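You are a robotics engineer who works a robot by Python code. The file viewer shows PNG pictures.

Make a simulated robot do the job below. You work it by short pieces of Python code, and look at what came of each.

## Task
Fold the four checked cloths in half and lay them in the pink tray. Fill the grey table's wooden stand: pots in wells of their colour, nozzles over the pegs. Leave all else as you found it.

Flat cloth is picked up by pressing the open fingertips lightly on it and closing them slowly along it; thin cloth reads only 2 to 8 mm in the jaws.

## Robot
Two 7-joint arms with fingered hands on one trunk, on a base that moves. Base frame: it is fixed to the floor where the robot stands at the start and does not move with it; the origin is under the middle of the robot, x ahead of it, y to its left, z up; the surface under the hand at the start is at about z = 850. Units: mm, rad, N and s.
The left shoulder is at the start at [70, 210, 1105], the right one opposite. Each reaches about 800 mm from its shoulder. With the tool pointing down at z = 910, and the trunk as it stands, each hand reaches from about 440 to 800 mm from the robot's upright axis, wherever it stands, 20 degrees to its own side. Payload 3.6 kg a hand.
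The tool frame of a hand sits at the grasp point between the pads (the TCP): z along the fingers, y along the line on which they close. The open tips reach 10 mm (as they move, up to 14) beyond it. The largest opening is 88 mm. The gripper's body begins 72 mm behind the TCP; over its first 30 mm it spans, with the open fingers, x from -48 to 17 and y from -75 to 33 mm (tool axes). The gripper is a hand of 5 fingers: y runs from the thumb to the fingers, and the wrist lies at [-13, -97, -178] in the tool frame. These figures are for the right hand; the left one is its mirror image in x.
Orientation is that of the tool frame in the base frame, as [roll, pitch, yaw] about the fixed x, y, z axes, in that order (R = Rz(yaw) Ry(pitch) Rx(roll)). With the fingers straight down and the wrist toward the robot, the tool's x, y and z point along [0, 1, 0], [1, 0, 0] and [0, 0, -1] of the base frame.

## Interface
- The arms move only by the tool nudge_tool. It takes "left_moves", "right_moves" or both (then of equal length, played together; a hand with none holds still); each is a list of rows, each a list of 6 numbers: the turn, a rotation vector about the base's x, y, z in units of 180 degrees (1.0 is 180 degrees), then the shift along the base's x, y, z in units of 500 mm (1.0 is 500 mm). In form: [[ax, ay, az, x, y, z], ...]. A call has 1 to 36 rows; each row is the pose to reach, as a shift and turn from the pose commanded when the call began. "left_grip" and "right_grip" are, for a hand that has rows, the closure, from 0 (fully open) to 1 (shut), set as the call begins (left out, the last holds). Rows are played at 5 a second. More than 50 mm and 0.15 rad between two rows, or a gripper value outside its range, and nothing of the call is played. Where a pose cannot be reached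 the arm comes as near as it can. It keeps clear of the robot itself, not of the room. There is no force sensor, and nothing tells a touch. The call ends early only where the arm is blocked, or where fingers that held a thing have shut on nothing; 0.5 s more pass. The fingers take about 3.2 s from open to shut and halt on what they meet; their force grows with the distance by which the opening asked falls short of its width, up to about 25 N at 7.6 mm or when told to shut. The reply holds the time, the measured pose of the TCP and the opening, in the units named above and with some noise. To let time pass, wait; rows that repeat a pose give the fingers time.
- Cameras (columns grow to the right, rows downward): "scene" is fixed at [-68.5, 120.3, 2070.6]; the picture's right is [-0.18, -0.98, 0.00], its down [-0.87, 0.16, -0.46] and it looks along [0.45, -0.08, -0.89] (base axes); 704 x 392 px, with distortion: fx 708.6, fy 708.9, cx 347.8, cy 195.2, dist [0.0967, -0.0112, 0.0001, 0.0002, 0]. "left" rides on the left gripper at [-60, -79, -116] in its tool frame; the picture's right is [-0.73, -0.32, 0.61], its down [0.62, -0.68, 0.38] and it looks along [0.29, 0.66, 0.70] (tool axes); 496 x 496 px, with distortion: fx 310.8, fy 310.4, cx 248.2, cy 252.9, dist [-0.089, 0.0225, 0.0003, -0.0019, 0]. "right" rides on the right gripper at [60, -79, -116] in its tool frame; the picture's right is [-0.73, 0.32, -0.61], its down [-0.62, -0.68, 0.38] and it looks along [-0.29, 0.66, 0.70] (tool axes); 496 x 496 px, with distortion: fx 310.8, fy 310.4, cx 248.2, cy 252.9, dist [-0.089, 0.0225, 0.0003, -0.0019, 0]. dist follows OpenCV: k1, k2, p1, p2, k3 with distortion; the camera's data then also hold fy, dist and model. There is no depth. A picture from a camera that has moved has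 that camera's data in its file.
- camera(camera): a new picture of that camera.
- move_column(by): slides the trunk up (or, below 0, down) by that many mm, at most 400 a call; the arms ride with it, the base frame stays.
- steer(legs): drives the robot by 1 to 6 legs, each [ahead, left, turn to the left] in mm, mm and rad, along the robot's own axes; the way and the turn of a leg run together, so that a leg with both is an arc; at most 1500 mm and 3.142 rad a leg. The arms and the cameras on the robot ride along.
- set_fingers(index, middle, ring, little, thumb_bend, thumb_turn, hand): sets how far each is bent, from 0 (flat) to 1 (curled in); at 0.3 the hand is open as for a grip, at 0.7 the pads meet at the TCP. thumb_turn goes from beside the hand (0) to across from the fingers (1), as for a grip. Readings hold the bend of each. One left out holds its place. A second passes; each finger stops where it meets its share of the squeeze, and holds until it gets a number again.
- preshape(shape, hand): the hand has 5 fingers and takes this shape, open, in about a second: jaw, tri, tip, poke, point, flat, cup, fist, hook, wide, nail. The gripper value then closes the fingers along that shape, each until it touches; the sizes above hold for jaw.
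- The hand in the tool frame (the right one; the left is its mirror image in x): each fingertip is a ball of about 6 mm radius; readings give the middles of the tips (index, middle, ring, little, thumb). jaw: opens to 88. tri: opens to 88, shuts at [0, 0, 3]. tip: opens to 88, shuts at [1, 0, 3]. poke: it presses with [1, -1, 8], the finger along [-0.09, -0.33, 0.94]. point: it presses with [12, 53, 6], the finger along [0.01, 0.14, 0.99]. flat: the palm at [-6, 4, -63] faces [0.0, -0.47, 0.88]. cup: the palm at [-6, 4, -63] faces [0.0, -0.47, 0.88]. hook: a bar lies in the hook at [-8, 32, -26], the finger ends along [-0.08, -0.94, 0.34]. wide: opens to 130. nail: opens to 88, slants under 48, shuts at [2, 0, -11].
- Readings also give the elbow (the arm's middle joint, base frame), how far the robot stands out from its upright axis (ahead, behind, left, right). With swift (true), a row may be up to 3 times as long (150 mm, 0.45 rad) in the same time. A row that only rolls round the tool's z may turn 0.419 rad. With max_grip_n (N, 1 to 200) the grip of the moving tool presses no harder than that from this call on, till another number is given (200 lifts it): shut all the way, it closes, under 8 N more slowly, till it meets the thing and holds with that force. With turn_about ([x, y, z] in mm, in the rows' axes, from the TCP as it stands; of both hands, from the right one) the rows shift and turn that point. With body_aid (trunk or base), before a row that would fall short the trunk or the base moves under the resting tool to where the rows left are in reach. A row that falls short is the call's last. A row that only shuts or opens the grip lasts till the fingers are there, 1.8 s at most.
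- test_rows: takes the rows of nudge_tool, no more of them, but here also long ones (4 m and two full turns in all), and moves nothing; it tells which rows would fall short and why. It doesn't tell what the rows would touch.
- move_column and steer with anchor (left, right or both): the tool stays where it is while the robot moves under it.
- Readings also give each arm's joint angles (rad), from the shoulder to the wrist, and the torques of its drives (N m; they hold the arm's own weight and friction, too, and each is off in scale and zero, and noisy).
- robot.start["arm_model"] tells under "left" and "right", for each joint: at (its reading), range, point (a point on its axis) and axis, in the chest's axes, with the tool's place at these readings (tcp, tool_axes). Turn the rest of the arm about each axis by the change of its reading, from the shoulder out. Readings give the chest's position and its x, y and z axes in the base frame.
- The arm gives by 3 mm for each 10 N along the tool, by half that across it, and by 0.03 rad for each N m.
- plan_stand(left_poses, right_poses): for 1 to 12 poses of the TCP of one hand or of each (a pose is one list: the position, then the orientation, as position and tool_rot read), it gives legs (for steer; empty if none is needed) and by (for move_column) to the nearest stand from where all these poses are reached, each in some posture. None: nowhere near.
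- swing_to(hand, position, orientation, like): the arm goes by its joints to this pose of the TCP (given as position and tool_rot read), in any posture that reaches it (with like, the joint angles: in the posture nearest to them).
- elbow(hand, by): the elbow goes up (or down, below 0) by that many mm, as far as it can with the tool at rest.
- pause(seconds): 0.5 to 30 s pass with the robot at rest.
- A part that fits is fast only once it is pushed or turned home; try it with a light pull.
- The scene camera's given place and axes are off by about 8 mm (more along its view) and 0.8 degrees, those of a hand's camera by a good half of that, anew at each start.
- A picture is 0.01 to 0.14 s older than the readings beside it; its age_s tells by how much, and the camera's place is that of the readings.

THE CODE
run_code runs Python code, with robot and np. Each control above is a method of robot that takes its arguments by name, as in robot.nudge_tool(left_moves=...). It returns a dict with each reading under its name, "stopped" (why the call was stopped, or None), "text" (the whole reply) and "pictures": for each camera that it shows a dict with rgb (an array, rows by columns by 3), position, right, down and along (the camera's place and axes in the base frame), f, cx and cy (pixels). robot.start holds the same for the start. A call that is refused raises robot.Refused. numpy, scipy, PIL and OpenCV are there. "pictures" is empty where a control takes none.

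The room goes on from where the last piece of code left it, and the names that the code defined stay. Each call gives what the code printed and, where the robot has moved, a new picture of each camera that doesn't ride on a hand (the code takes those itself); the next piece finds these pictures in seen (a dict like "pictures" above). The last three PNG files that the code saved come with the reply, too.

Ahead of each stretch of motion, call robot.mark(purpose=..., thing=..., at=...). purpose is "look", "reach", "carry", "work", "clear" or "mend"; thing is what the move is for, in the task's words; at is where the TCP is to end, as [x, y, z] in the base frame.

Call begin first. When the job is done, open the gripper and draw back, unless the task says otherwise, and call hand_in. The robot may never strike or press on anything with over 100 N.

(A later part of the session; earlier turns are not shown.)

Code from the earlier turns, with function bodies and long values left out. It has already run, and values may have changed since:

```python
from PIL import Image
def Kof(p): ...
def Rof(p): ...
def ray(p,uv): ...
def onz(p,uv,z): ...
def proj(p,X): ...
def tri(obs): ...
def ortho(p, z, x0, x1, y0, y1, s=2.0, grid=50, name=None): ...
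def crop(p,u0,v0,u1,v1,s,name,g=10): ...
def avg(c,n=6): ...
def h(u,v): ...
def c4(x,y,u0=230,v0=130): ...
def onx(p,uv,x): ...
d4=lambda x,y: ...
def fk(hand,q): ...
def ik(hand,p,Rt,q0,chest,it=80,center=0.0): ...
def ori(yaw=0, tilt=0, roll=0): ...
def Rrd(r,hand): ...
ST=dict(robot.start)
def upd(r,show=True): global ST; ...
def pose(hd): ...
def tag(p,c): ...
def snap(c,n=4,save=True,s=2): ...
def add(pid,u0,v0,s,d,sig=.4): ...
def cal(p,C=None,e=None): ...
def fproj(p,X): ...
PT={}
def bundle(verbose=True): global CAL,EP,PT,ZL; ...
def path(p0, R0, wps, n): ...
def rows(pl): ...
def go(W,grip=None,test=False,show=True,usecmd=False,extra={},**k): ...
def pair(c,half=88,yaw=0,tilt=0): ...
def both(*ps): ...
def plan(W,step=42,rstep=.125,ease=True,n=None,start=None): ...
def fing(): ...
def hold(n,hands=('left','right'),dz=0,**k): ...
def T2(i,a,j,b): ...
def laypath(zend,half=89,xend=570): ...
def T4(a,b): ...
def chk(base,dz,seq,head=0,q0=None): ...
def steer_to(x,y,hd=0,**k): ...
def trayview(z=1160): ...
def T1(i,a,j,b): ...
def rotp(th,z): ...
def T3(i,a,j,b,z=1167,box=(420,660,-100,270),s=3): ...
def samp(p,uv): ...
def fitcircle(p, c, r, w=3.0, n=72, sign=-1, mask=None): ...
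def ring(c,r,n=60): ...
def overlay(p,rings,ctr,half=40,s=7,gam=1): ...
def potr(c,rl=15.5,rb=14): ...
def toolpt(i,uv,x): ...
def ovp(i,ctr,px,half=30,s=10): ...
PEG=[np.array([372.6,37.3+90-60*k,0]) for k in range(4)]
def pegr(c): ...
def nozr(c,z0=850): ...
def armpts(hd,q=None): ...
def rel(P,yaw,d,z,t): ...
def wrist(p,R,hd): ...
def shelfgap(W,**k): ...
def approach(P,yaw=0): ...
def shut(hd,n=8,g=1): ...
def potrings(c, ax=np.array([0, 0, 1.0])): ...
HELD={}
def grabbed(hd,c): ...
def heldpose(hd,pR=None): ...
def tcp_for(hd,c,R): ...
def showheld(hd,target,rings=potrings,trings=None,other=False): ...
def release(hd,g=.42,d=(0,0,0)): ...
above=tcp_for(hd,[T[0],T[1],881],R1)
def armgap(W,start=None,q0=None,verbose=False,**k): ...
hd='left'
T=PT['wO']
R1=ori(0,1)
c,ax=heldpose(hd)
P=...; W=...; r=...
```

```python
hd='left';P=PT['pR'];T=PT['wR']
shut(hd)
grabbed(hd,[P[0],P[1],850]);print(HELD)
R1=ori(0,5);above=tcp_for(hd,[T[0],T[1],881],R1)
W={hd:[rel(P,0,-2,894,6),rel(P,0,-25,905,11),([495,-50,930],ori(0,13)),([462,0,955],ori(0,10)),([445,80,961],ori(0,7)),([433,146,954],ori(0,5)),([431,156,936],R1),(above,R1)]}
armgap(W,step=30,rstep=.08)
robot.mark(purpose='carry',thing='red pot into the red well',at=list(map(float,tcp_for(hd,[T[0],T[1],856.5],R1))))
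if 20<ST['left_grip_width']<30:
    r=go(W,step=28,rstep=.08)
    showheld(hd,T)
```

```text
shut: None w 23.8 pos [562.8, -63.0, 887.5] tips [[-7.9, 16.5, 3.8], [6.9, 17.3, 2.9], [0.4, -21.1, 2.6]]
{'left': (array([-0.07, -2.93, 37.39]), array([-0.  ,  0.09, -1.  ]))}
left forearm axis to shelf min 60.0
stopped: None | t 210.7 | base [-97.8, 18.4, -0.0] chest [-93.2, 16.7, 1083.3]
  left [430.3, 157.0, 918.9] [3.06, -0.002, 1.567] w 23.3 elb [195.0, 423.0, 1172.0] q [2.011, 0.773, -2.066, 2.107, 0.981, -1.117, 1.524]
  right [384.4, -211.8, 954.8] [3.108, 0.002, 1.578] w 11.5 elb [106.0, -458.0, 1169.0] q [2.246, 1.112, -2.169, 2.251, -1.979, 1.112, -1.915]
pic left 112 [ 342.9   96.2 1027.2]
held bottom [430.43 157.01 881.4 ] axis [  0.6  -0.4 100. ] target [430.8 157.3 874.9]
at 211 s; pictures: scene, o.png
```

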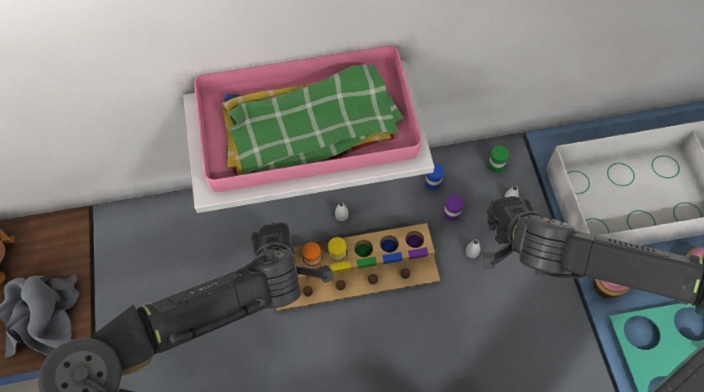

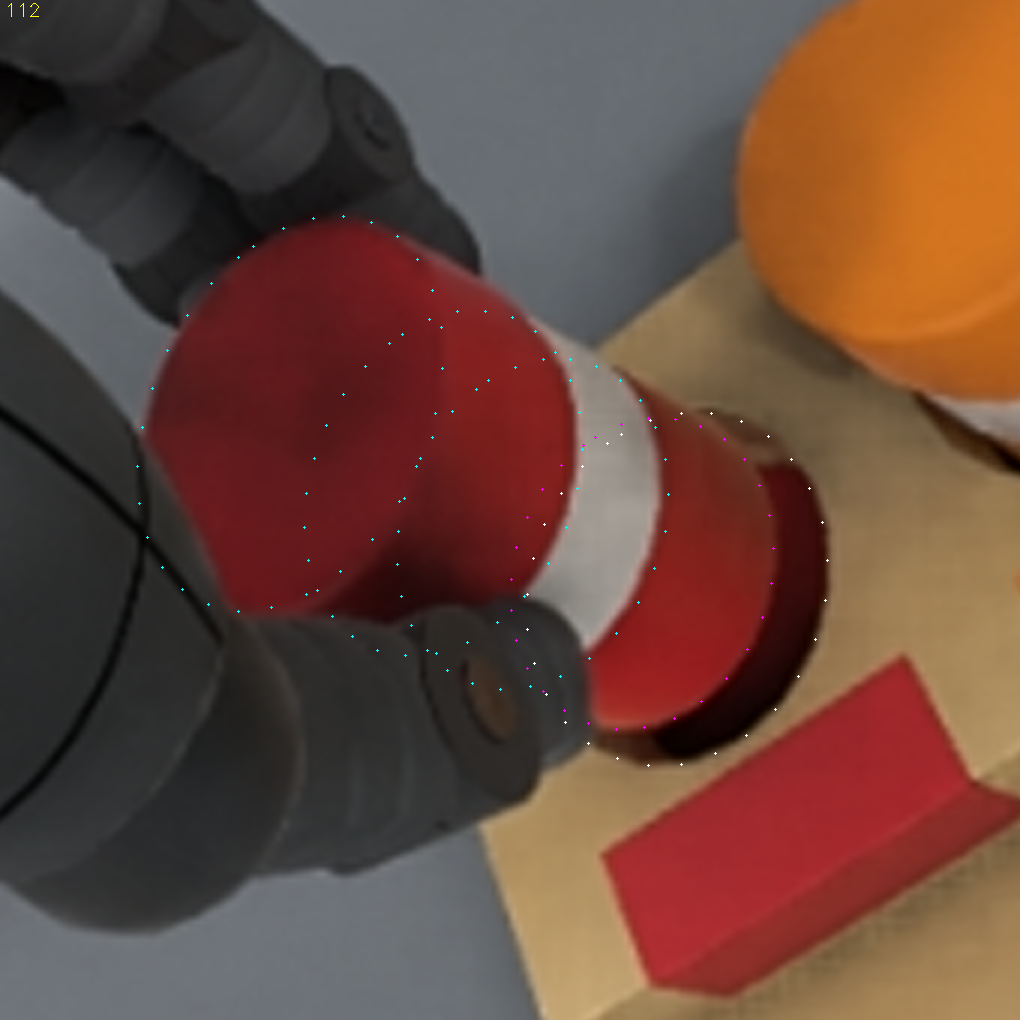

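```python
hd='left';T=PT['wR'];R1=ori(0,5)
r=go({hd:[(tcp_for(hd,[T[0]+.2,T[1]+.3,856.3],R1),R1)]},step=9,rstep=.08)
c,ax=heldpose(hd);print(c)
if r['stopped'] is None and c[2]<858.5:
    robot.mark(purpose='clear',thing='red pot',at=[425,205,950])
    release(hd)
    P=PT['pP']
    robot.mark(purpose='reach',thing='purple pot',at=[P[0],P[1],887])
    upd(robot.preshape(shape='tri',hand='right'),False)
    W={'left':[([431,157.5,920],ori(0,5)),([430,168,938],ori(0,6)),([427,195,948],ori(0,7)),([425,205,950],ori(0,7))],
       'right':[([415,-196,950],ori(0,2)),([455,-177,934],ori(0,2)),([478.5,-168.3,912],ori(0,1)),rel(P,0,0,887,1)]}
    r=go(W,step=16,rstep=.08,grip={'right':.42})
    p=snap('right',save=False)
    Image.fromarray(overlay(p,potrings(np.array([P[0],P[1],850.])),[P[0],P[1],880],85,6)).save('o.png')
```

```text
stopped: None | t 211.9 | base [-97.8, 18.4, -0.0] chest [-93.3, 16.6, 1083.3]
  left [431.0, 157.3, 894.8] [3.051, -0.002, 1.569] w 23.3 elb [201.0, 423.0, 1158.0] q [1.948, 0.771, -2.08, 2.107, 0.892, -1.105, 1.571]
  right [384.2, -211.8, 955.0] [3.108, 0.002, 1.578] w 11.5 elb [106.0, -458.0, 1169.0] q [2.246, 1.114, -2.169, 2.251, -1.979, 1.112, -1.915]
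[431.47 157.31 857.3 ]
open: None w 51.4 pos [430.9, 157.4, 893.6]
stopped: None | t 218.2 | base [-97.8, 18.4, -0.0] chest [-92.9, 17.2, 1083.5]
  left [425.4, 205.8, 950.3] [3.018, -0.002, 1.575] w 51.4 elb [154.0, 462.0, 1170.0] q [2.091, 0.953, -2.063, 2.168, 1.007, -1.114, 1.391]
  right [481.0, -167.4, 887.2] [3.124, 0.003, 1.571] w 50.6 elb [198.0, -389.0, 1163.0] q [1.977, 0.766, -2.164, 1.859, -2.059, 0.92, -1.824]
pic right 113 [ 399.9 -107.7 1001.5]
at 218 s; pictures: scene, o.png
```

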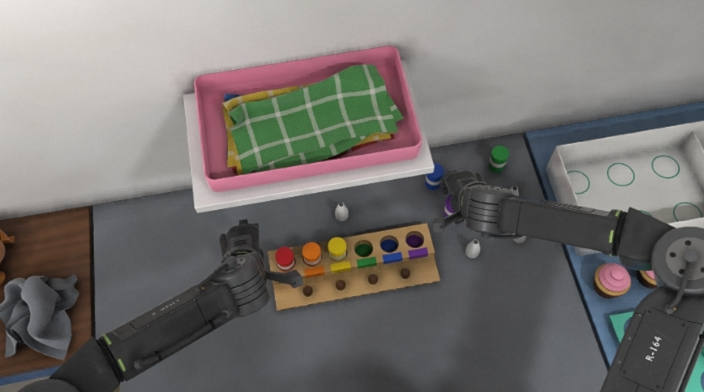

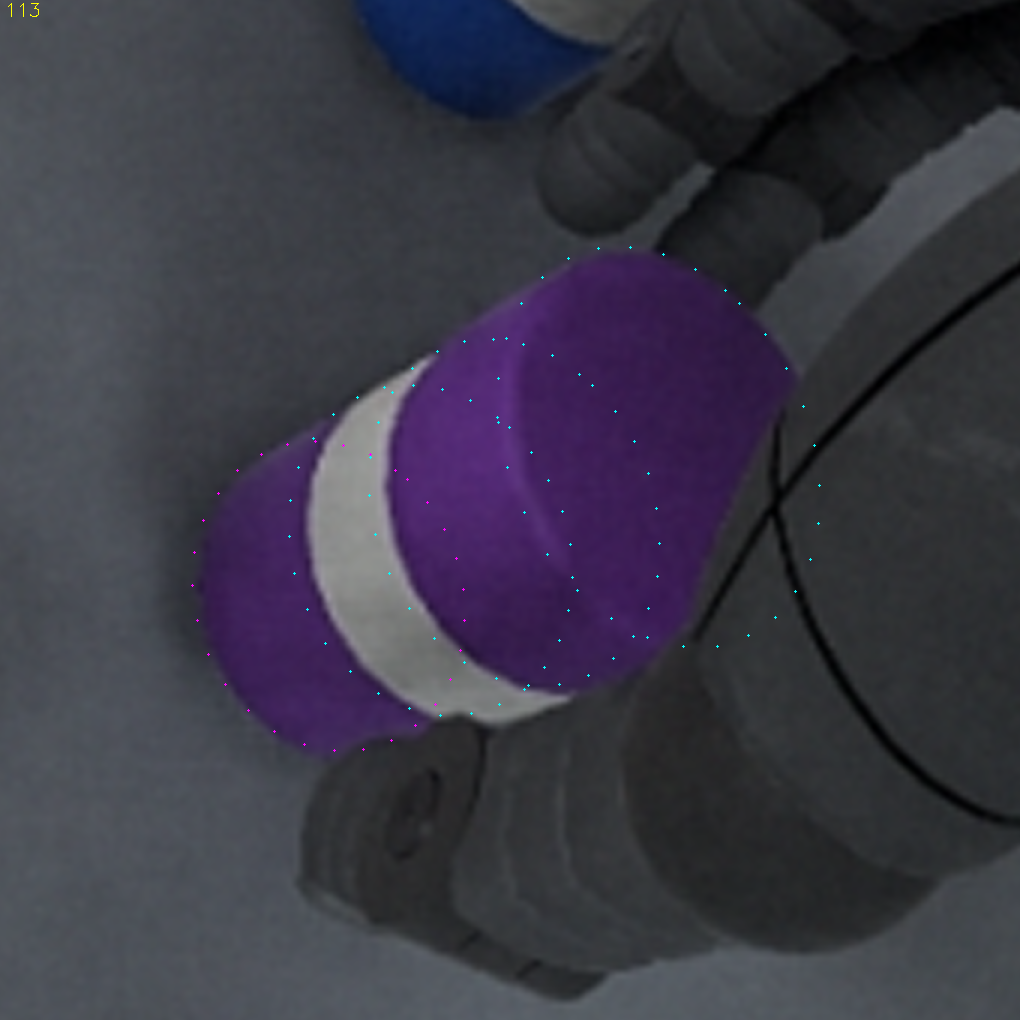

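```python
hd='right';P=PT['pP'];T=PT['wP']
shut(hd)
grabbed(hd,[P[0],P[1],850]);print(HELD)
R1=ori(0,1);above=tcp_for(hd,[T[0],T[1],881],R1)
W={hd:[([479,-166,903],R1),([466,-144,925],R1),([442,-100,931],R1),([433,-85,926],R1),(above,R1)]}
armgap(W,step=30,rstep=.08)
robot.mark(purpose='carry',thing='purple pot into the purple well',at=list(map(float,tcp_for(hd,[T[0],T[1],856.5],R1))))
if 20<ST['right_grip_width']<30:
    r=go(W,step=22,rstep=.08)
    showheld(hd,T)
```

```text
shut: None w 24.0 pos [481.0, -167.3, 887.2] tips [[7.2, 16.1, 4.0], [-6.2, 18.0, 3.8], [0.3, -20.3, 2.2]]
{'left': (array([-0.07, -2.93, 37.39]), array([-0.  ,  0.09, -1.  ])), 'right': (array([-0.35, -1.79, 37.18]), array([-0.  ,  0.02, -1.  ]))}
right forearm axis to shelf min 87.4
stopped: None | t 222.5 | base [-97.8, 18.4, -0.0] chest [-92.9, 17.5, 1084.8]
  left [425.4, 206.0, 950.2] [3.019, -0.002, 1.575] w 51.4 elb [154.0, 462.0, 1171.0] q [2.087, 0.953, -2.065, 2.168, 1.004, -1.112, 1.393]
  right [432.0, -82.1, 918.2] [3.124, -0.005, 1.571] w 24.0 elb [217.0, -349.0, 1192.0] q [2.039, 0.611, -2.087, 2.018, -2.035, 1.093, -1.576]
pic right 114 [ 351.   -23.4 1033.1]
held bottom [430.86 -82.27 881.  ] axis [  0.   -0.8 100. ] target [431.1 -82.7 874.8]
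at 222 s; pictures: scene, o.png
```

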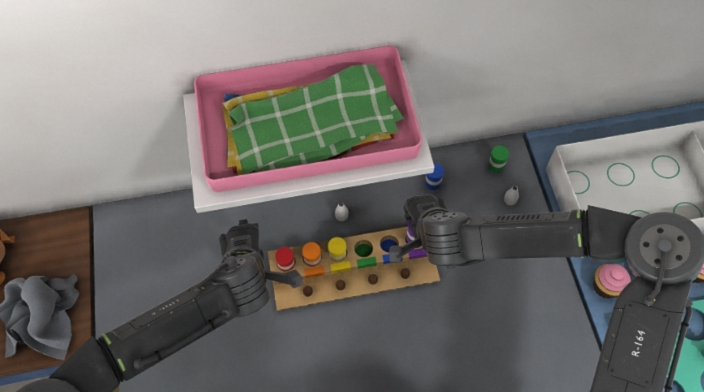

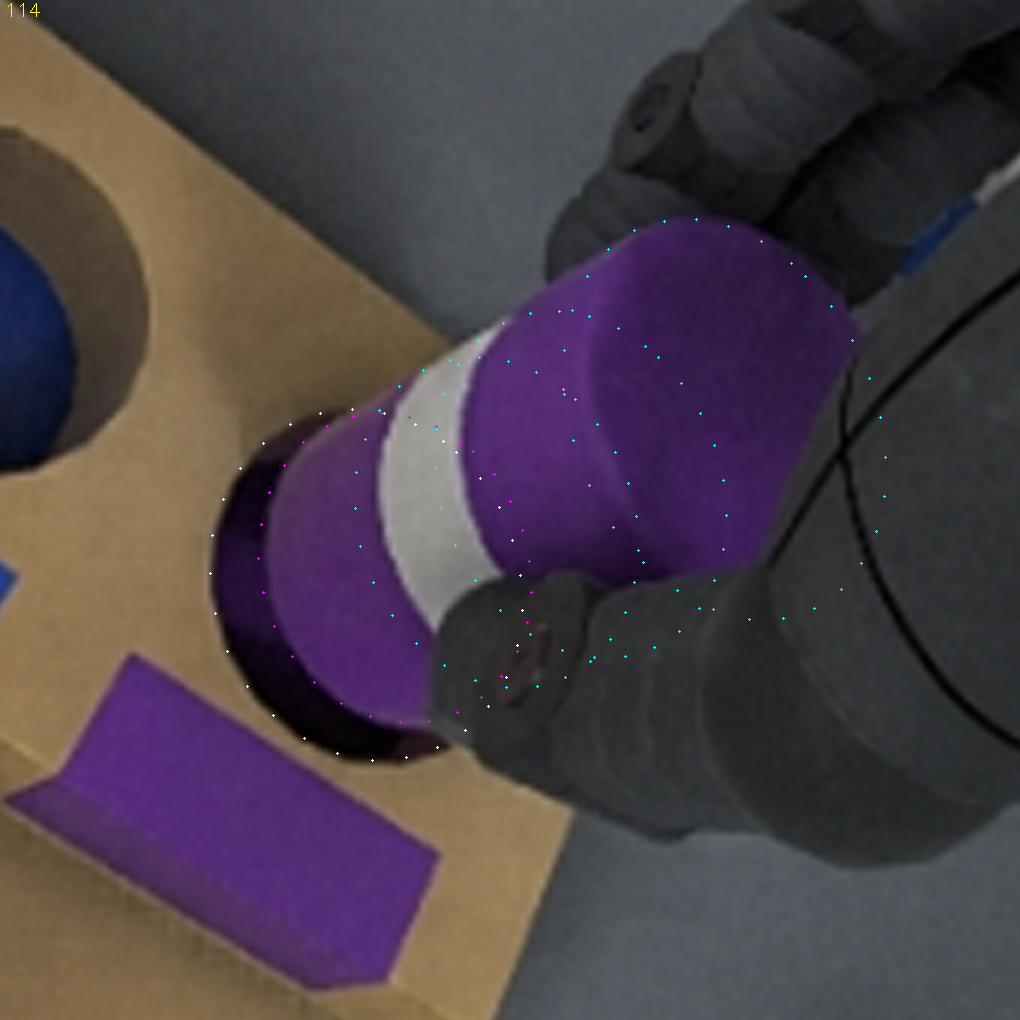

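```python
hd='right';T=PT['wP'];R1=ori(0,1)
r=go({hd:[(tcp_for(hd,[T[0]-.2,T[1],856.3],R1),R1)]},step=9,rstep=.08)
c,ax=heldpose(hd);print(c)
if r['stopped'] is None and c[2]<858.5:
    robot.mark(purpose='clear',thing='purple pot',at=[440,-90,929])
    release(hd)
    P=PT['pB']
    robot.mark(purpose='reach',thing='blue pot',at=[P[0],P[1],887])
    W={hd:[([432,-82.5,912],ori(0,2)),([441,-91,929],ori(0,5)),([485,-130,929],ori(0,9)),([525,-146.5,917],ori(0,9)),rel(P,0,-1.5,905,6),rel(P,0,-.5,887,1)]}
    armgap(W,step=25,rstep=.08)
    r=go(W,step=24,rstep=.08)
    p=snap(hd,save=False)
    Image.fromarray(overlay(p,potrings(np.array([P[0],P[1],850.])),[P[0],P[1],880],85,6)).save('o.png')
```

```text
stopped: None | t 224.0 | base [-97.8, 18.4, -0.0] chest [-93.3, 17.6, 1084.8]
  left [425.2, 206.2, 950.3] [3.018, -0.002, 1.575] w 51.4 elb [154.0, 462.0, 1171.0] q [2.087, 0.953, -2.065, 2.168, 1.002, -1.112, 1.393]
  right [431.9, -82.4, 894.4] [3.124, 0.004, 1.571] w 24.2 elb [224.1, -346.0, 1180.0] q [1.988, 0.599, -2.108, 2.014, -2.101, 1.084, -1.536]
[430.76 -82.9  857.2 ]
open: None w 52.1 pos [431.9, -82.6, 893.4]
right forearm axis to shelf min 87.1
stopped: None | t 228.2 | base [-97.8, 18.4, -0.0] chest [-92.6, 17.3, 1083.9]
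  left [425.4, 205.9, 950.3] [3.018, -0.002, 1.575] w 51.4 elb [154.0, 462.0, 1171.0] q [2.091, 0.955, -2.065, 2.169, 1.005, -1.114, 1.391]
  right [550.2, -148.1, 887.5] [3.124, -0.003, 1.574] w 51.6 elb [234.0, -341.0, 1157.0] q [1.899, 0.579, -2.136, 1.515, -1.899, 0.827, -1.995]
pic right 115 [ 469.2  -89.3 1002.2]
at 228 s; pictures: scene, o.png
```

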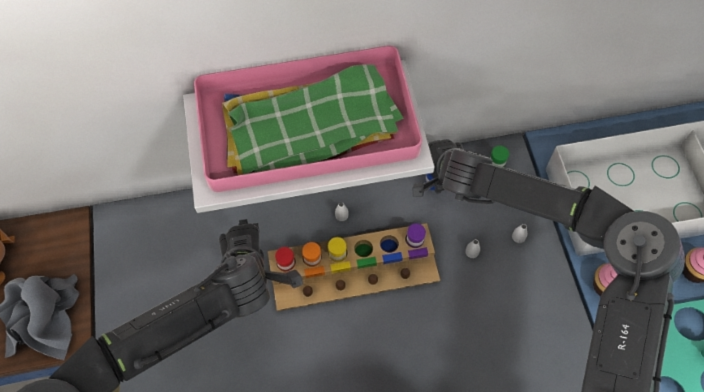

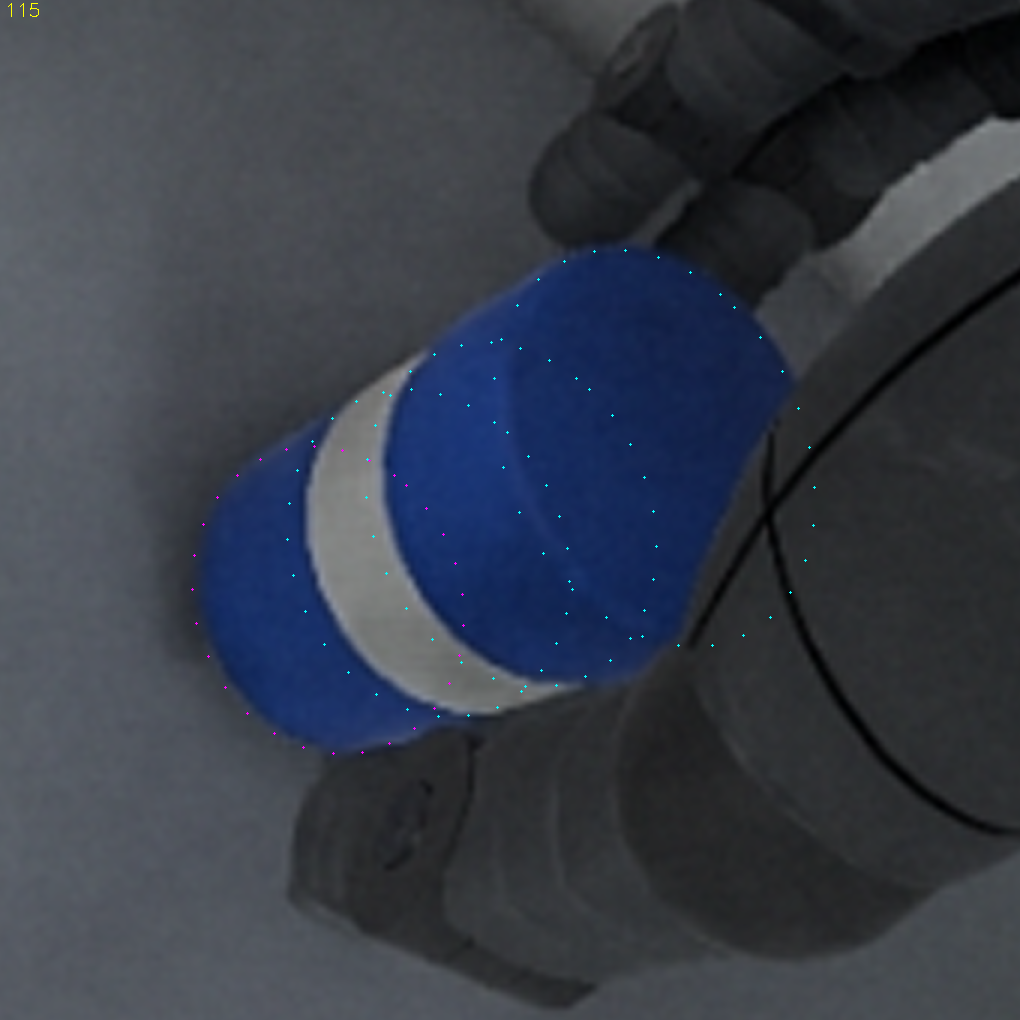

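```python
hd='right';P=PT['pB'];T=PT['wB']
shut(hd)
grabbed(hd,[P[0],P[1],850]);print(HELD[hd])
R1=ori(0,1);above=tcp_for(hd,[T[0],T[1],881],R1)
W={hd:[([547,-148,898],ori(0,2)),([512,-131,929],ori(0,7)),([468,-86,955],ori(0,7)),([439,-43,951],ori(0,3)),([432,-35,935],R1),(above,R1)]}
armgap(W,step=25,rstep=.08)
robot.mark(purpose='carry',thing='blue pot into the blue well',at=list(map(float,tcp_for(hd,[T[0],T[1],856.5],R1))))
if 20<ST['right_grip_width']<30:
    r=go(W,step=24,rstep=.08)
    showheld(hd,T)
```

```text
shut: None w 25.4 pos [550.2, -148.0, 887.4] tips [[7.1, 16.1, 2.6], [-8.3, 17.3, 3.3], [0.9, -21.4, 2.0]]
(array([-0.45, -0.42, 37.4 ]), array([ 0.  ,  0.02, -1.  ]))
right forearm axis to shelf min 66.1
stopped: None | t 232.9 | base [-97.8, 18.4, -0.0] chest [-92.8, 17.7, 1083.5]
  left [425.4, 206.2, 950.3] [3.018, -0.002, 1.575] w 51.4 elb [153.0, 461.0, 1175.0] q [2.114, 0.946, -2.091, 2.168, 1.011, -1.1, 1.4]
  right [430.4, -34.1, 917.6] [3.122, -0.003, 1.567] w 25.2 elb [237.0, -306.0, 1197.0] q [2.025, 0.459, -2.058, 1.957, -2.004, 1.127, -1.492]
pic right 116 [ 349.6   25.2 1032.4]
held bottom [430.71 -34.44 880.2 ] axis [ -0.   -0.1 100. ] target [431.1 -34.7 874.8]
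at 233 s; pictures: scene, o.png
```

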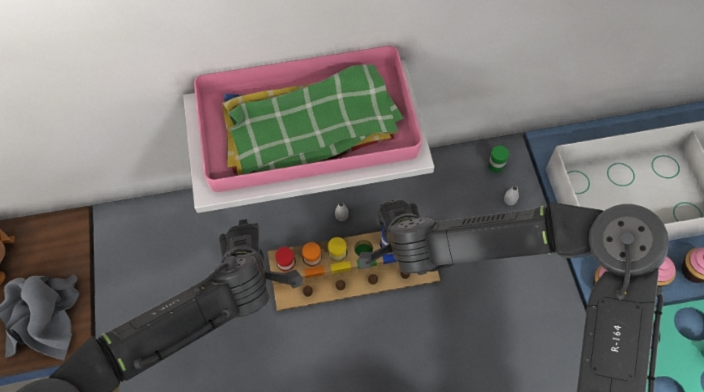

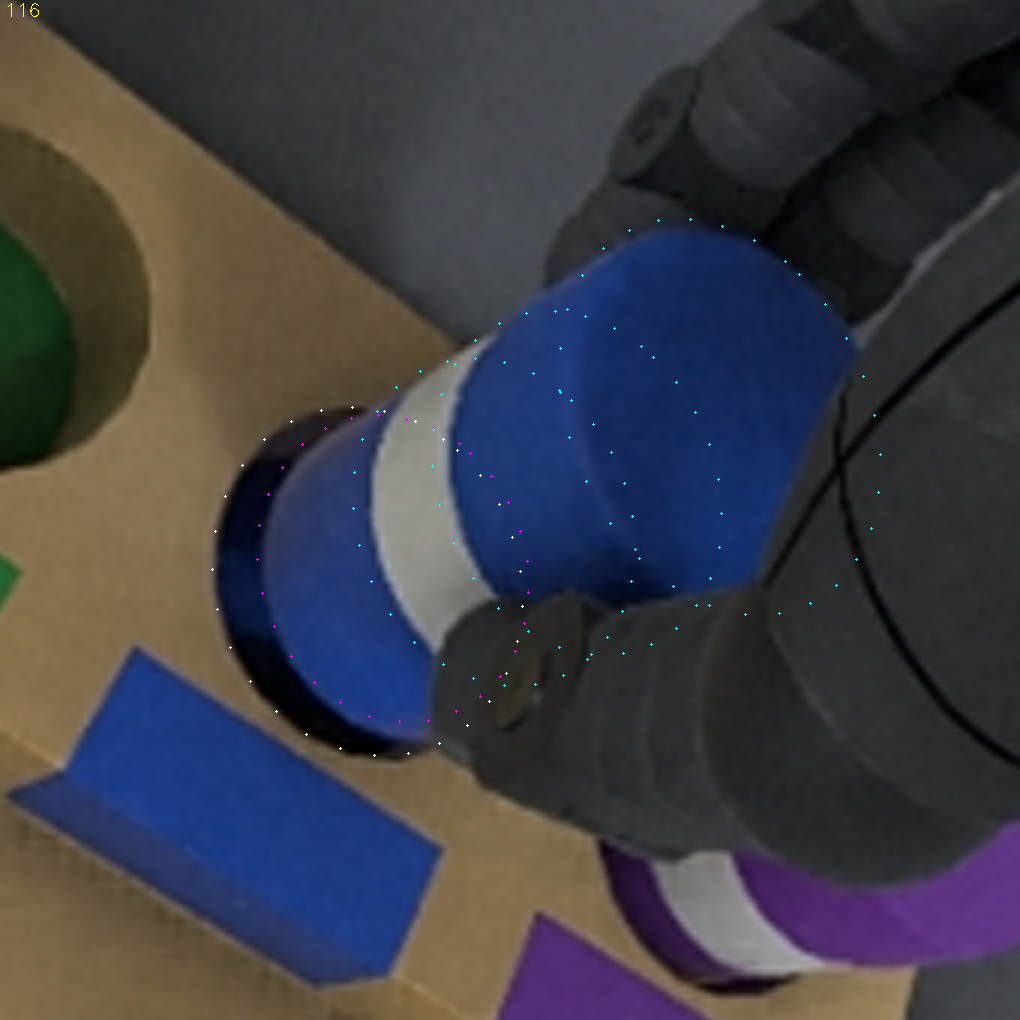

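```python
hd='right';T=PT['wB'];R1=ori(0,1)
t=tcp_for(hd,[T[0]+1.1,T[1]+.9,856.3],R1)
r=go({hd:[(t+[0,0,19],R1),(t,R1)]},step=9,rstep=.08)
c,ax=heldpose(hd);print(c)
p=showheld(hd,T)
```

```text
stopped: None | t 234.1 | base [-97.8, 18.4, -0.0] chest [-92.9, 17.7, 1083.6]
  left [425.4, 206.2, 950.3] [3.018, -0.002, 1.575] w 51.4 elb [153.0, 461.0, 1175.0] q [2.114, 0.946, -2.091, 2.168, 1.011, -1.1, 1.4]
  right [432.6, -33.8, 894.8] [3.124, 0.005, 1.574] w 24.0 elb [244.0, -302.0, 1185.0] q [1.979, 0.445, -2.08, 1.944, -2.059, 1.112, -1.47]
[432.84 -34.44 857.4 ]
pic right 117 [ 351.6   25.8 1009.1]
held bottom [432.84 -34.44 857.4 ] axis [  0.2   0.7 100. ] target [431.1 -34.7 874.8]
at 234 s; pictures: scene, o.png
```

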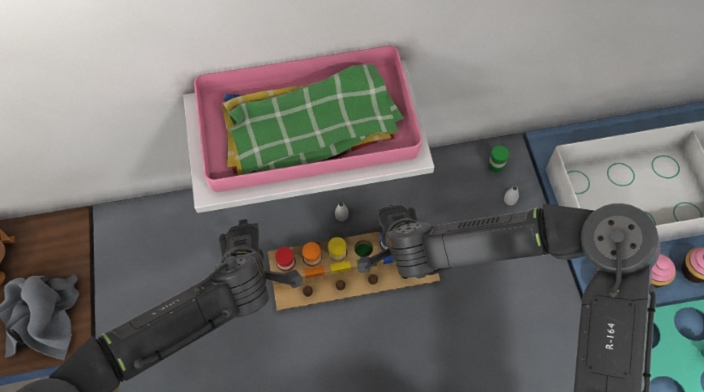

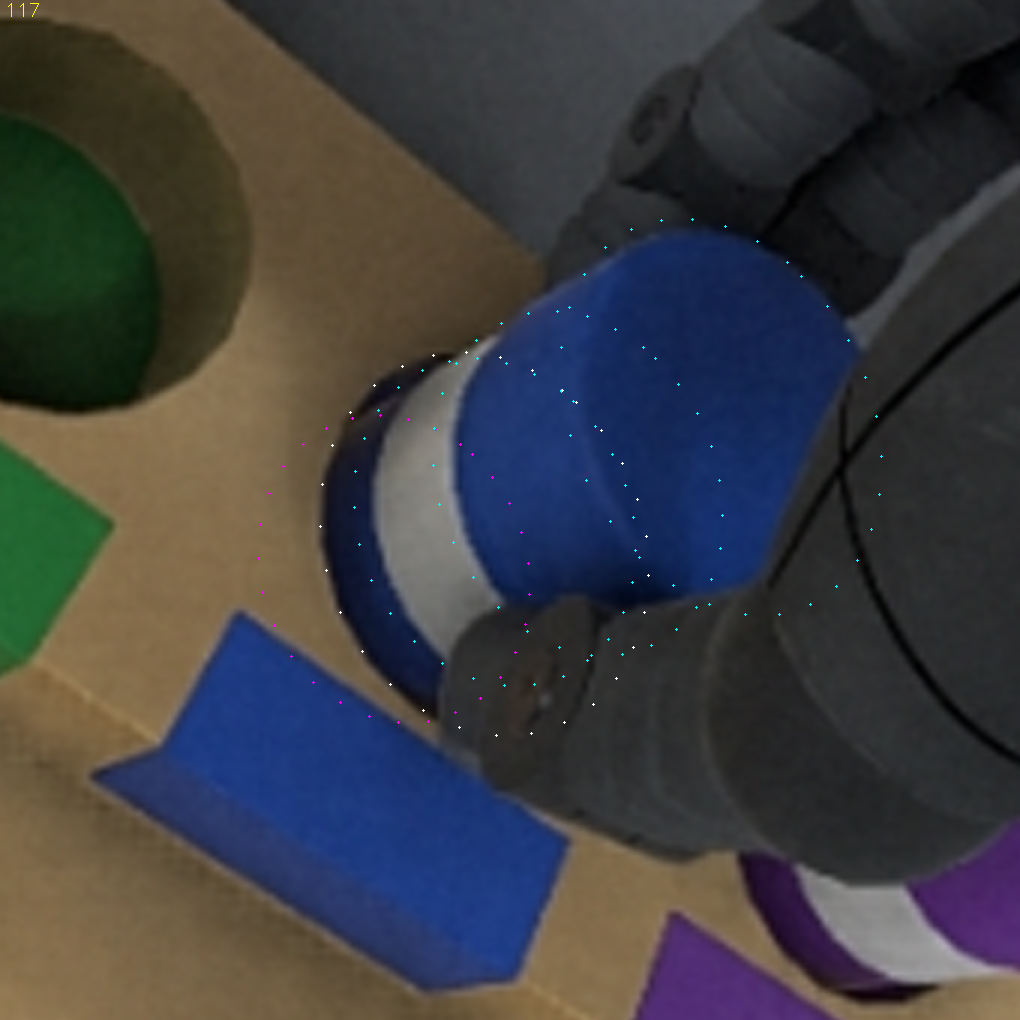

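```python
hd='right'
robot.mark(purpose='clear',thing='blue pot',at=[438,-45,932])
release(hd)
P=PT['pG']
robot.mark(purpose='reach',thing='green pot',at=[P[0],P[1],887])
W={hd:[([432,-34.5,914],ori(0,2)),([438,-46,932],ori(0,4)),([478,-140,940],ori(0,6)),([540,-250,932],ori(0,4)),([563,-277.5,911],ori(0,2)),rel(P,0,-.3,887,1)]}
armgap(W,step=30,rstep=.08)
r=go(W,step=30,rstep=.08)
p=snap(hd,save=False)
Image.fromarray(overlay(p,potrings(np.array([P[0],P[1],850.])),[P[0],P[1],880],85,6)).save('o.png')
```

```text
open: None w 51.4 pos [432.5, -33.8, 894.2]
right forearm axis to shelf min 83.5
stopped: None | t 238.9 | base [-97.8, 18.4, -0.0] chest [-92.7, 16.9, 1083.0]
  left [425.3, 205.5, 950.5] [3.018, -0.003, 1.575] w 51.4 elb [153.0, 461.0, 1174.0] q [2.115, 0.946, -2.091, 2.168, 1.012, -1.101, 1.4]
  right [564.7, -278.8, 886.4] [3.128, -0.007, 1.569] w 51.6 elb [198.0, -397.0, 1136.0] q [1.869, 0.805, -2.119, 1.379, -1.728, 0.735, -2.419]
pic right 118 [ 484.3 -220.2 1001.7]
at 239 s; pictures: scene, o.png
```

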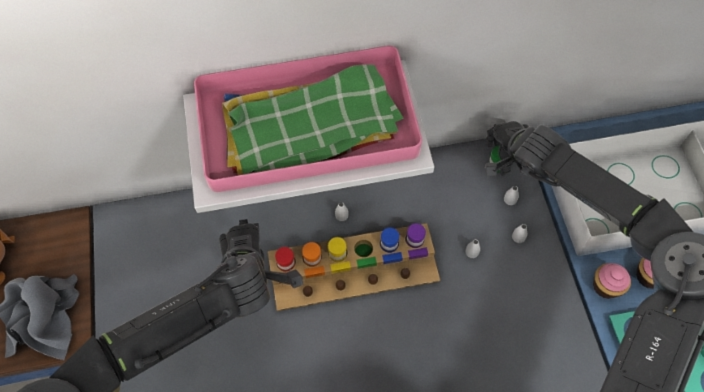

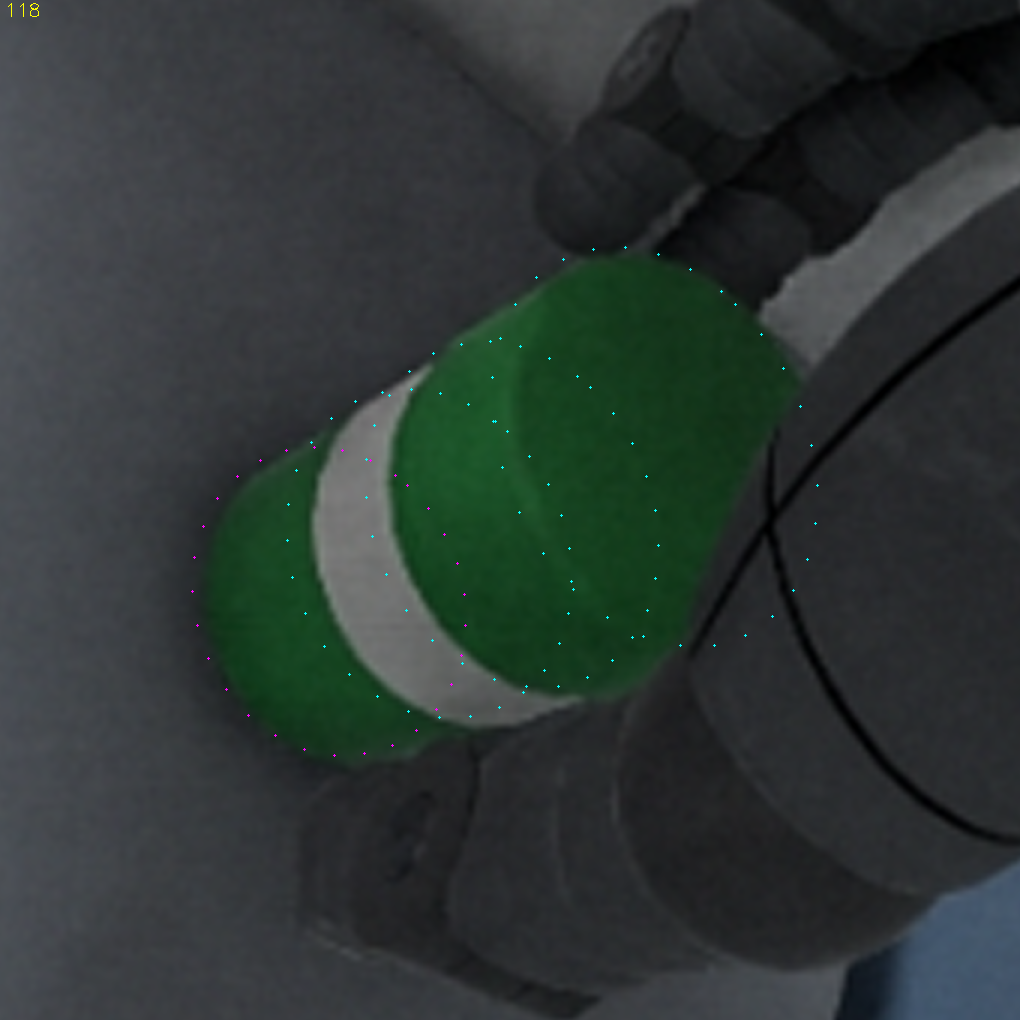

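```python
hd='right';P=PT['pG'];T=PT['wG']
shut(hd)
grabbed(hd,[P[0]-.3,P[1]-.8,850]);print(HELD[hd])
R1=ori(0,1);above=tcp_for(hd,[T[0],T[1],881],R1)
W={hd:[([563,-277,900],R1),([535,-240,937],ori(0,3)),([470,-130,958],ori(0,5)),([442,-40,960],ori(0,3)),([434,6,951],ori(0,2)),([432.3,13.5,935],R1),(above,R1)]}
armgap(W,step=30,rstep=.08)
robot.mark(purpose='carry',thing='green pot into the green well',at=list(map(float,tcp_for(hd,[T[0],T[1],856.5],R1))))
if 20<ST['right_grip_width']<30:
    r=go(W,step=30,rstep=.08)
    showheld(hd,T)
```

```text
shut: None w 23.3 pos [564.8, -278.6, 886.6] tips [[7.1, 16.0, 2.7], [-7.9, 15.0, 4.1], [0.3, -21.5, 2.4]]
(array([-1.04, -0.88, 36.58]), array([ 0.01,  0.02, -1.  ]))
right forearm axis to shelf min 80.0
stopped: None | t 244.4 | base [-97.8, 18.3, -0.0] chest [-92.8, 17.9, 1083.7]
  left [425.4, 206.4, 950.2] [3.018, -0.002, 1.575] w 51.4 elb [153.0, 461.0, 1175.0] q [2.114, 0.946, -2.093, 2.168, 1.009, -1.1, 1.4]
  right [431.2, 14.9, 918.3] [3.119, 0.003, 1.569] w 23.8 elb [253.0, -264.0, 1193.0] q [1.983, 0.316, -1.997, 1.862, -1.981, 1.182, -1.461]
pic right 119 [ 349.9   74.8 1032.2]
held bottom [431.14  13.75 881.71] axis [-0.7   1.   99.99] target [431.1  13.3 874.7]
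at 244 s; pictures: scene, o.png
```

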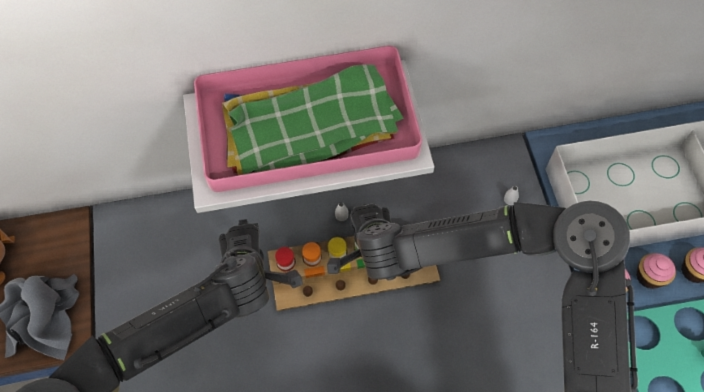

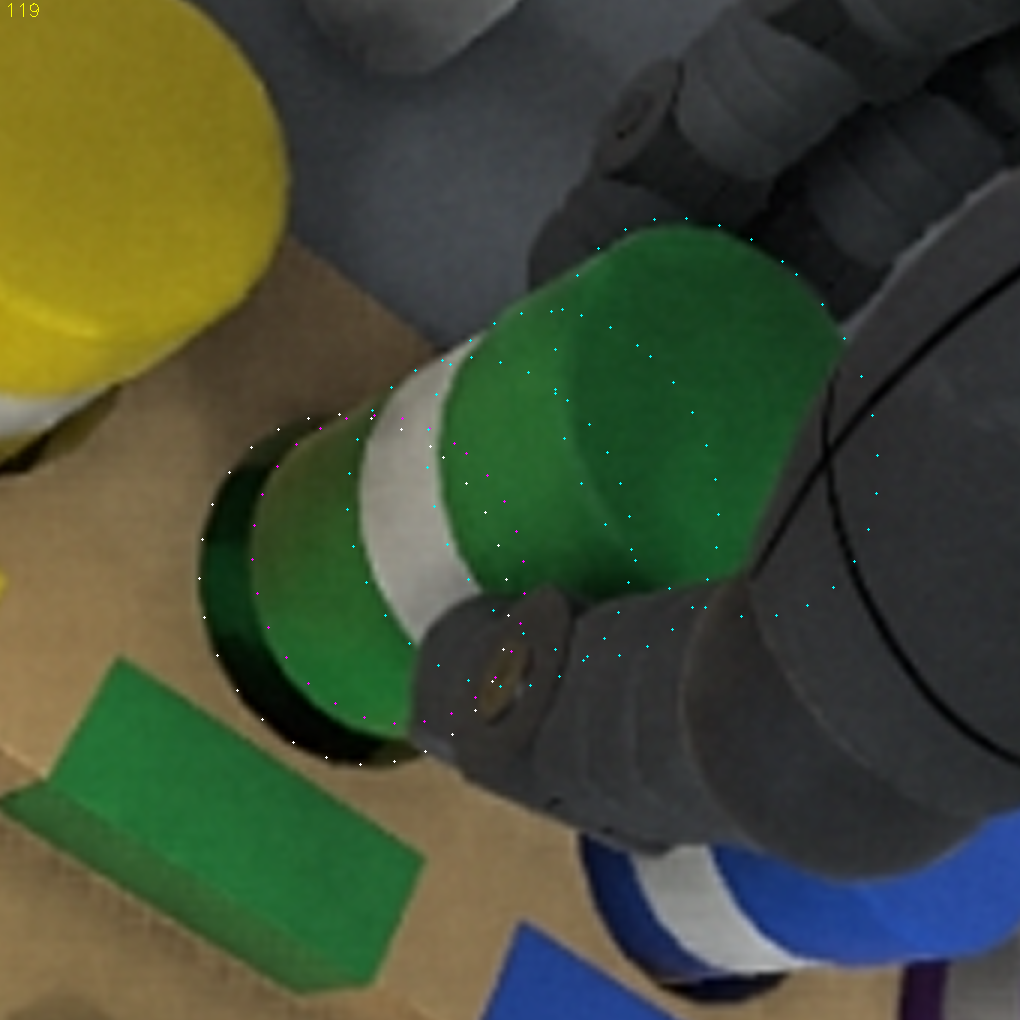

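```python
hd='right';T=PT['wG'];R1=ori(0,1)
t=tcp_for(hd,[T[0]+.5,T[1],856.3],R1)
r=go({hd:[(t+[0,0,19],R1),(t,R1)]},step=9,rstep=.08)
c,ax=heldpose(hd);print(c)
p=showheld(hd,T)
print(PEG)
ch=np.array(ST['chest position'])
for hd,s,pts_ in[('right',1,[(373,67),(373,7),(373,-53),(397,-186),(410,-279),(489,-286)]),('left',-1,[(373,127),(517,39)])]:
    for xy in pts_:
        for yaw in(0,30,60,75):
            q=ST[hd+'_joint angles']
            for a in np.linspace(0,1,4):
                q,e,er,pts=ik(hd,[xy[0],xy[1],880],ori(s*yaw*a,0),q,ch,it=40,center=.05)
            print(hd,xy,s*yaw,'err',round(e,1),q.round(2),'elb',pts[3].round(),'wr',pts[5].round())
```

```text
stopped: None | t 245.9 | base [-97.8, 18.4, -0.0] chest [-93.4, 18.2, 1083.7]
  left [425.1, 206.7, 950.3] [3.018, -0.002, 1.575] w 51.4 elb [153.0, 461.0, 1175.0] q [2.114, 0.946, -2.093, 2.168, 1.009, -1.1, 1.4]
  right [431.6, 14.6, 894.0] [3.128, 0.003, 1.571] w 23.0 elb [259.0, -261.0, 1179.0] q [1.936, 0.307, -2.021, 1.854, -2.032, 1.162, -1.433]
[431.22  13.45 857.41]
pic right 120 [ 351.1   74.3 1008.7]
held bottom [431.22  13.45 857.41] axis [ 0.2   1.   99.99] target [431.1  13.3 874.7]
[array([372.6, 127.3,   0. ]), array([372.6,  67.3,   0. ]), array([372.6,   7.3,   0. ]), array([372.6, -52.7,   0. ])]
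right (373, 67) 0 err 0.0 [ 2.01  0.11 -2.08  1.92 -1.98  1.16 -1.19] elb [ 258. -199. 1203.] wr [ 276.   54. 1058.]
right (373, 67) 30 err 0.0 [ 1.87  0.33 -1.97  1.97 -2.1   0.95 -1.76] elb [ 263. -264. 1162.] wr [ 295.    8. 1058.]
right (373, 67) 60 err 0.0 [ 1.8   0.42 -1.93  1.88 -1.77  0.68 -2.59] elb [ 259. -293. 1142.] wr [ 336.  -23. 1058.]
right (373, 67) 75 err 4.5 [ 1.62  0.46 -1.72  1.79 -1.56  0.79 -2.98] elb [ 261. -302. 1096.] wr [ 360.  -30. 1058.]
right (373, 7) 0 err 0.0 [ 1.99  0.32 -2.09  2.07 -2.07  1.18 -1.23] elb [ 253. -263. 1195.] wr [ 276.   -6. 1058.]
right (373, 7) 30 err 0.0 [ 1.84  0.54 -1.95  2.09 -2.13  0.96 -1.87] elb [ 244. -326. 1147.] wr [ 295.  -52. 1058.]
right (373, 7) 60 err 0.0 [ 1.78  0.62 -1.91  1.97 -1.74  0.7  -2.74] elb [ 235. -348. 1131.] wr [ 336.  -83. 1058.]
right (373, 7) 75 err 8.5 [ 1.53  0.65 -1.6   1.88 -1.56  0.89 -2.98] elb [ 236. -354. 1072.] wr [ 361.  -89. 1058.]
right (373, -53) 0 err 0.0 [ 1.94  0.56 -2.06  2.18 -2.16  1.22 -1.35] elb [ 234. -332. 1171.] wr [ 276.  -66. 1058.]
right (373, -53) 30 err 0.0 [ 1.78  0.77 -1.9   2.17 -2.13  0.96 -2.04] elb [ 211. -384. 1125.] wr [ 295. -112. 1058.]
right (373, -53) 60 err 0.0 [ 1.72  0.83 -1.84  2.03 -1.67  0.75 -2.94] elb [ 201. -398. 1111.] wr [ 335. -143. 1058.]
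right (373, -53) 75 err 13.4 [ 1.35  0.81 -1.38  1.92 -1.55  1.02 -2.98] elb [ 203. -393. 1040.] wr [ 362. -148. 1059.]
right (397, -186) 0 err 0.0 [ 1.68  1.06 -1.79  2.18 -2.22  1.2  -1.86] elb [ 148. -446. 1097.] wr [ 300. -199. 1058.]
right (397, -186) 30 err 0.0 [ 1.6   1.16 -1.7   2.09 -1.92  0.9  -2.61] elb [ 123. -461. 1085.] wr [ 319. -245. 1058.]
right (397, -186) 60 err 16.3 [ 1.21  1.1  -1.2   1.89 -1.51  1.05 -2.98] elb [ 131. -452. 1037.] wr [ 363. -275. 1060.]
right (397, -186) 75 err 26.6 [ 0.96  0.93 -0.81  1.74 -1.49  1.35 -2.98] elb [ 150. -425.  987.] wr [ 394. -280. 1062.]
right (410, -279) 0 err 0.0 [ 1.53  1.29 -1.61  2.07 -2.13  1.08 -2.2 ] elb [  88. -478. 1078.] wr [ 313. -292. 1058.]
right (410, -279) 30 err 1.4 [ 1.5   1.32 -1.58  1.93 -1.68  0.87 -2.98] elb [  78. -482. 1077.] wr [ 332. -338. 1058.]
right (410, -279) 60 err 26.3 [ 0.89  1.1  -0.73  1.67 -1.46  1.28 -2.98] elb [ 109. -457. 1004.] wr [ 382. -369. 1062.]
right (410, -279) 75 err 71.3 [ 0.93  0.9  -0.6   1.36 -1.37  1.39 -2.98] elb [ 150. -423.  982.] wr [ 431. -394. 1059.]
right (489, -286) 0 err 0.0 [ 1.61  1.08 -1.71  1.73 -2.02  0.97 -2.34] elb [ 143. -449. 1088.] wr [ 392. -299. 1058.]
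right (489, -286) 30 err 7.4 [ 1.49  1.1  -1.54  1.57 -1.57  0.88 -2.98] elb [ 140. -451. 1072.] wr [ 412. -345. 1058.]
right (489, -286) 60 err 32.5 [ 1.1   0.84 -0.8   1.2  -1.54  1.38 -2.98] elb [ 181. -405. 1003.] wr [ 466. -378. 1062.]
right (489, -286) 75 err 105.1 [ 1.33  0.59 -0.8   0.41 -1.34  1.39 -2.98] elb [ 252. -322. 1061.] wr [ 516. -447. 1036.]
left (373, 127) 0 err 0.0 [ 1.73  0.76 -1.84  2.23  0.91 -1.34  1.6 ] elb [ 214.  420. 1116.] wr [ 276.  140. 1058.]
left (373, 127) -30 err 0.0 [ 1.58  0.92 -1.67  2.19  1.02 -1.04  0.91] elb [ 183.  455. 1083.] wr [ 295.  186. 1058.]
left (373, 127) -60 err 0.0 [ 1.52  0.95 -1.6   2.04  1.48 -0.88  0.06] elb [ 176.  462. 1073.] wr [ 335.  217. 1058.]
left (373, 127) -75 err 0.0 [ 1.49  0.92 -1.55  1.94  1.73 -0.93 -0.37] elb [ 182.  456. 1067.] wr [ 360.  224. 1058.]
left (517, 39) 0 err 0.0 [ 1.62  0.33 -1.73  1.48  1.01 -1.21  1.3 ] elb [ 273.  302. 1095.] wr [ 420.   52. 1058.]
left (517, 39) -30 err 0.0 [ 1.52  0.44 -1.58  1.46  1.17 -0.98  0.62] elb [ 264.  332. 1069.] wr [ 439.   98. 1058.]
left (517, 39) -60 err 0.0 [ 1.43  0.42 -1.43  1.27  1.58 -0.98 -0.25] elb [ 264.  327. 1049.] wr [ 479.  129. 1058.]
left (517, 39) -75 err 0.0 [ 1.41  0.36 -1.36  1.11  1.75 -1.11 -0.65] elb [ 269.  309. 1043.] wr [ 504.  136. 1058.]
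at 246 s; pictures: scene, o.png
```

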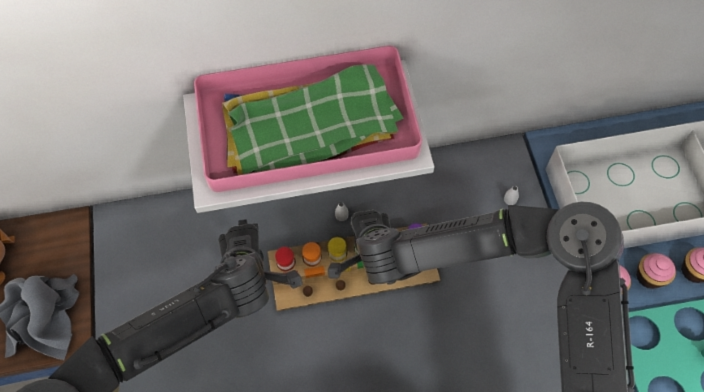

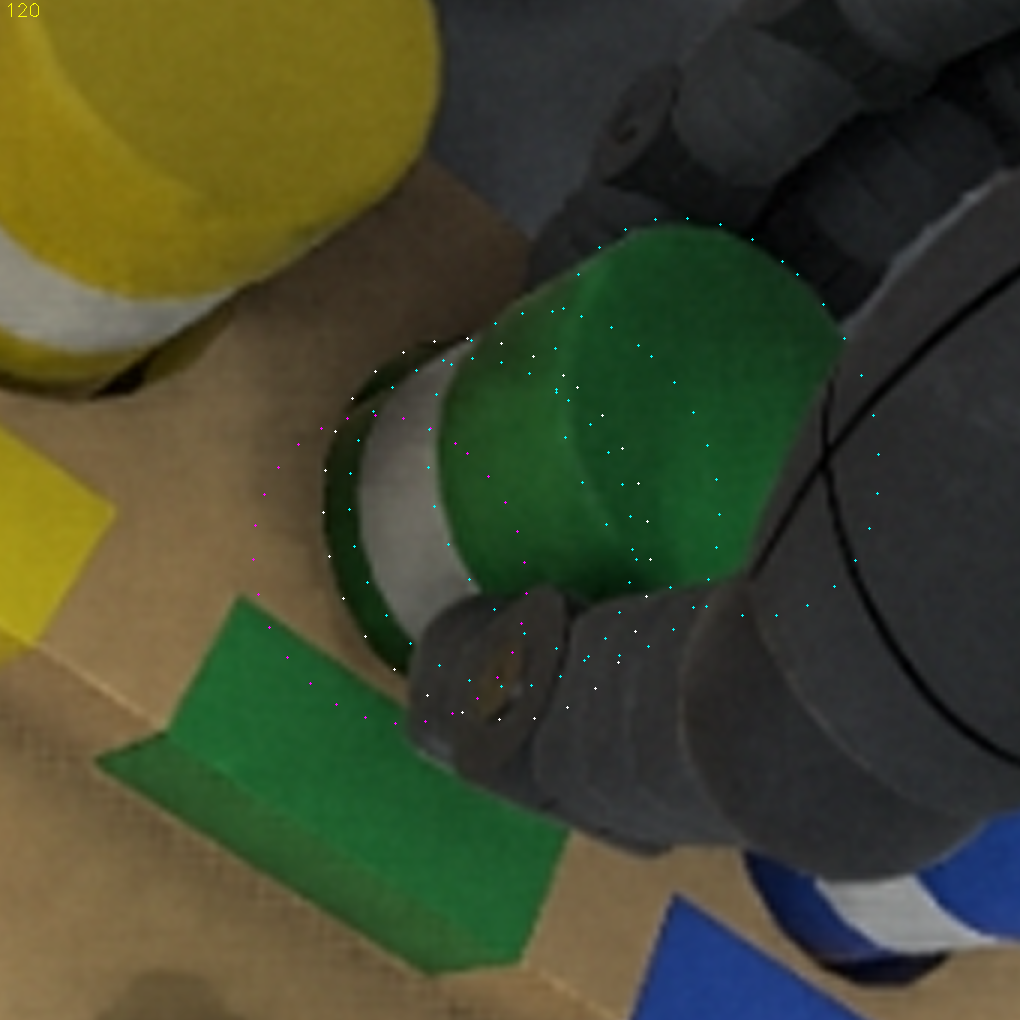

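```python
robot.mark(purpose='clear',thing='green pot',at=[429,-4,936])
release('right',g=.45)
n1,n2=PT['n1'],PT['n2'];ZN=877
W={'left':[([425,205,950],ori(0,7)),([427,198,950],ori(0,8)),([448,125,945],ori(0,11)),([480,60,928],ori(0,14)),([500,41,912],ori(0,14)),([515.5,39.1,897],ori(0,8)),([n1[0],n1[1],ZN],ori(0,.5))],
   'right':[([432,14,916],ori(0,1)),([429,-4,936],ori(2,2)),([414,-95,940],ori(10,2)),([402,-160,930],ori(16,1)),([398,-182,913],ori(19,1)),([397,-185.6,897],ori(20,.5)),([n2[0],n2[1],ZN],ori(20,.5))]}
armgap(W,step=25,rstep=.08)
go(W,test=True,step=25,rstep=.08)
robot.mark(purpose='reach',thing='two nozzles, one for each hand',at=[float(n2[0]),float(n2[1]),ZN])
r=go(W,step=25,rstep=.08,grip={'left':.52,'right':.52})
ims=[]
for hd,n in(('left',n1),('right',n2)):
    p=snap(hd,save=False);ims.append(overlay(p,nozr(n),[n[0],n[1],875],70,6))
Image.fromarray(np.hstack(ims)).save('o.png')
```

```text
open: None w 49.4 pos [431.3, 14.6, 892.3]
left forearm axis to shelf min 68.3
right forearm axis to shelf min 99.6
15 rows: every row is in reach
left fingertips at the last pose, as now bent (base frame): [[548.0, 30.0, 873.0], [548.0, 46.0, 874.0], [511.0, 59.0, 924.0], [510.0, 68.0, 929.0], [485.0, 38.0, 873.0]]
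right fingertips at the last pose, as now bent (base frame): [[423.0, -169.0, 874.0], [428.0, -183.0, 874.0], [398.0, -208.0, 924.0], [401.0, -218.0, 929.0], [367.0, -197.0, 874.0]]
stopped: None | t 251.9 | base [-97.8, 18.4, -0.0] chest [-92.7, 16.1, 1084.3]
  left [517.9, 38.7, 877.2] [3.133, 0.003, 1.572] w 41.8 elb [270.0, 292.0, 1139.0] q [1.789, 0.302, -1.97, 1.506, 1.124, -1.052, 1.415]
  right [397.2, -186.6, 877.7] [3.129, -0.005, 1.925] w 42.0 elb [131.0, -453.0, 1136.0] q [1.983, 1.086, -2.155, 2.152, -2.065, 0.808, -2.21]
pic left 121 [439.  -21.8 992. ]
pic right 122 [ 301.3 -159.3  993.2]
at 252 s; pictures: scene, o.png
```

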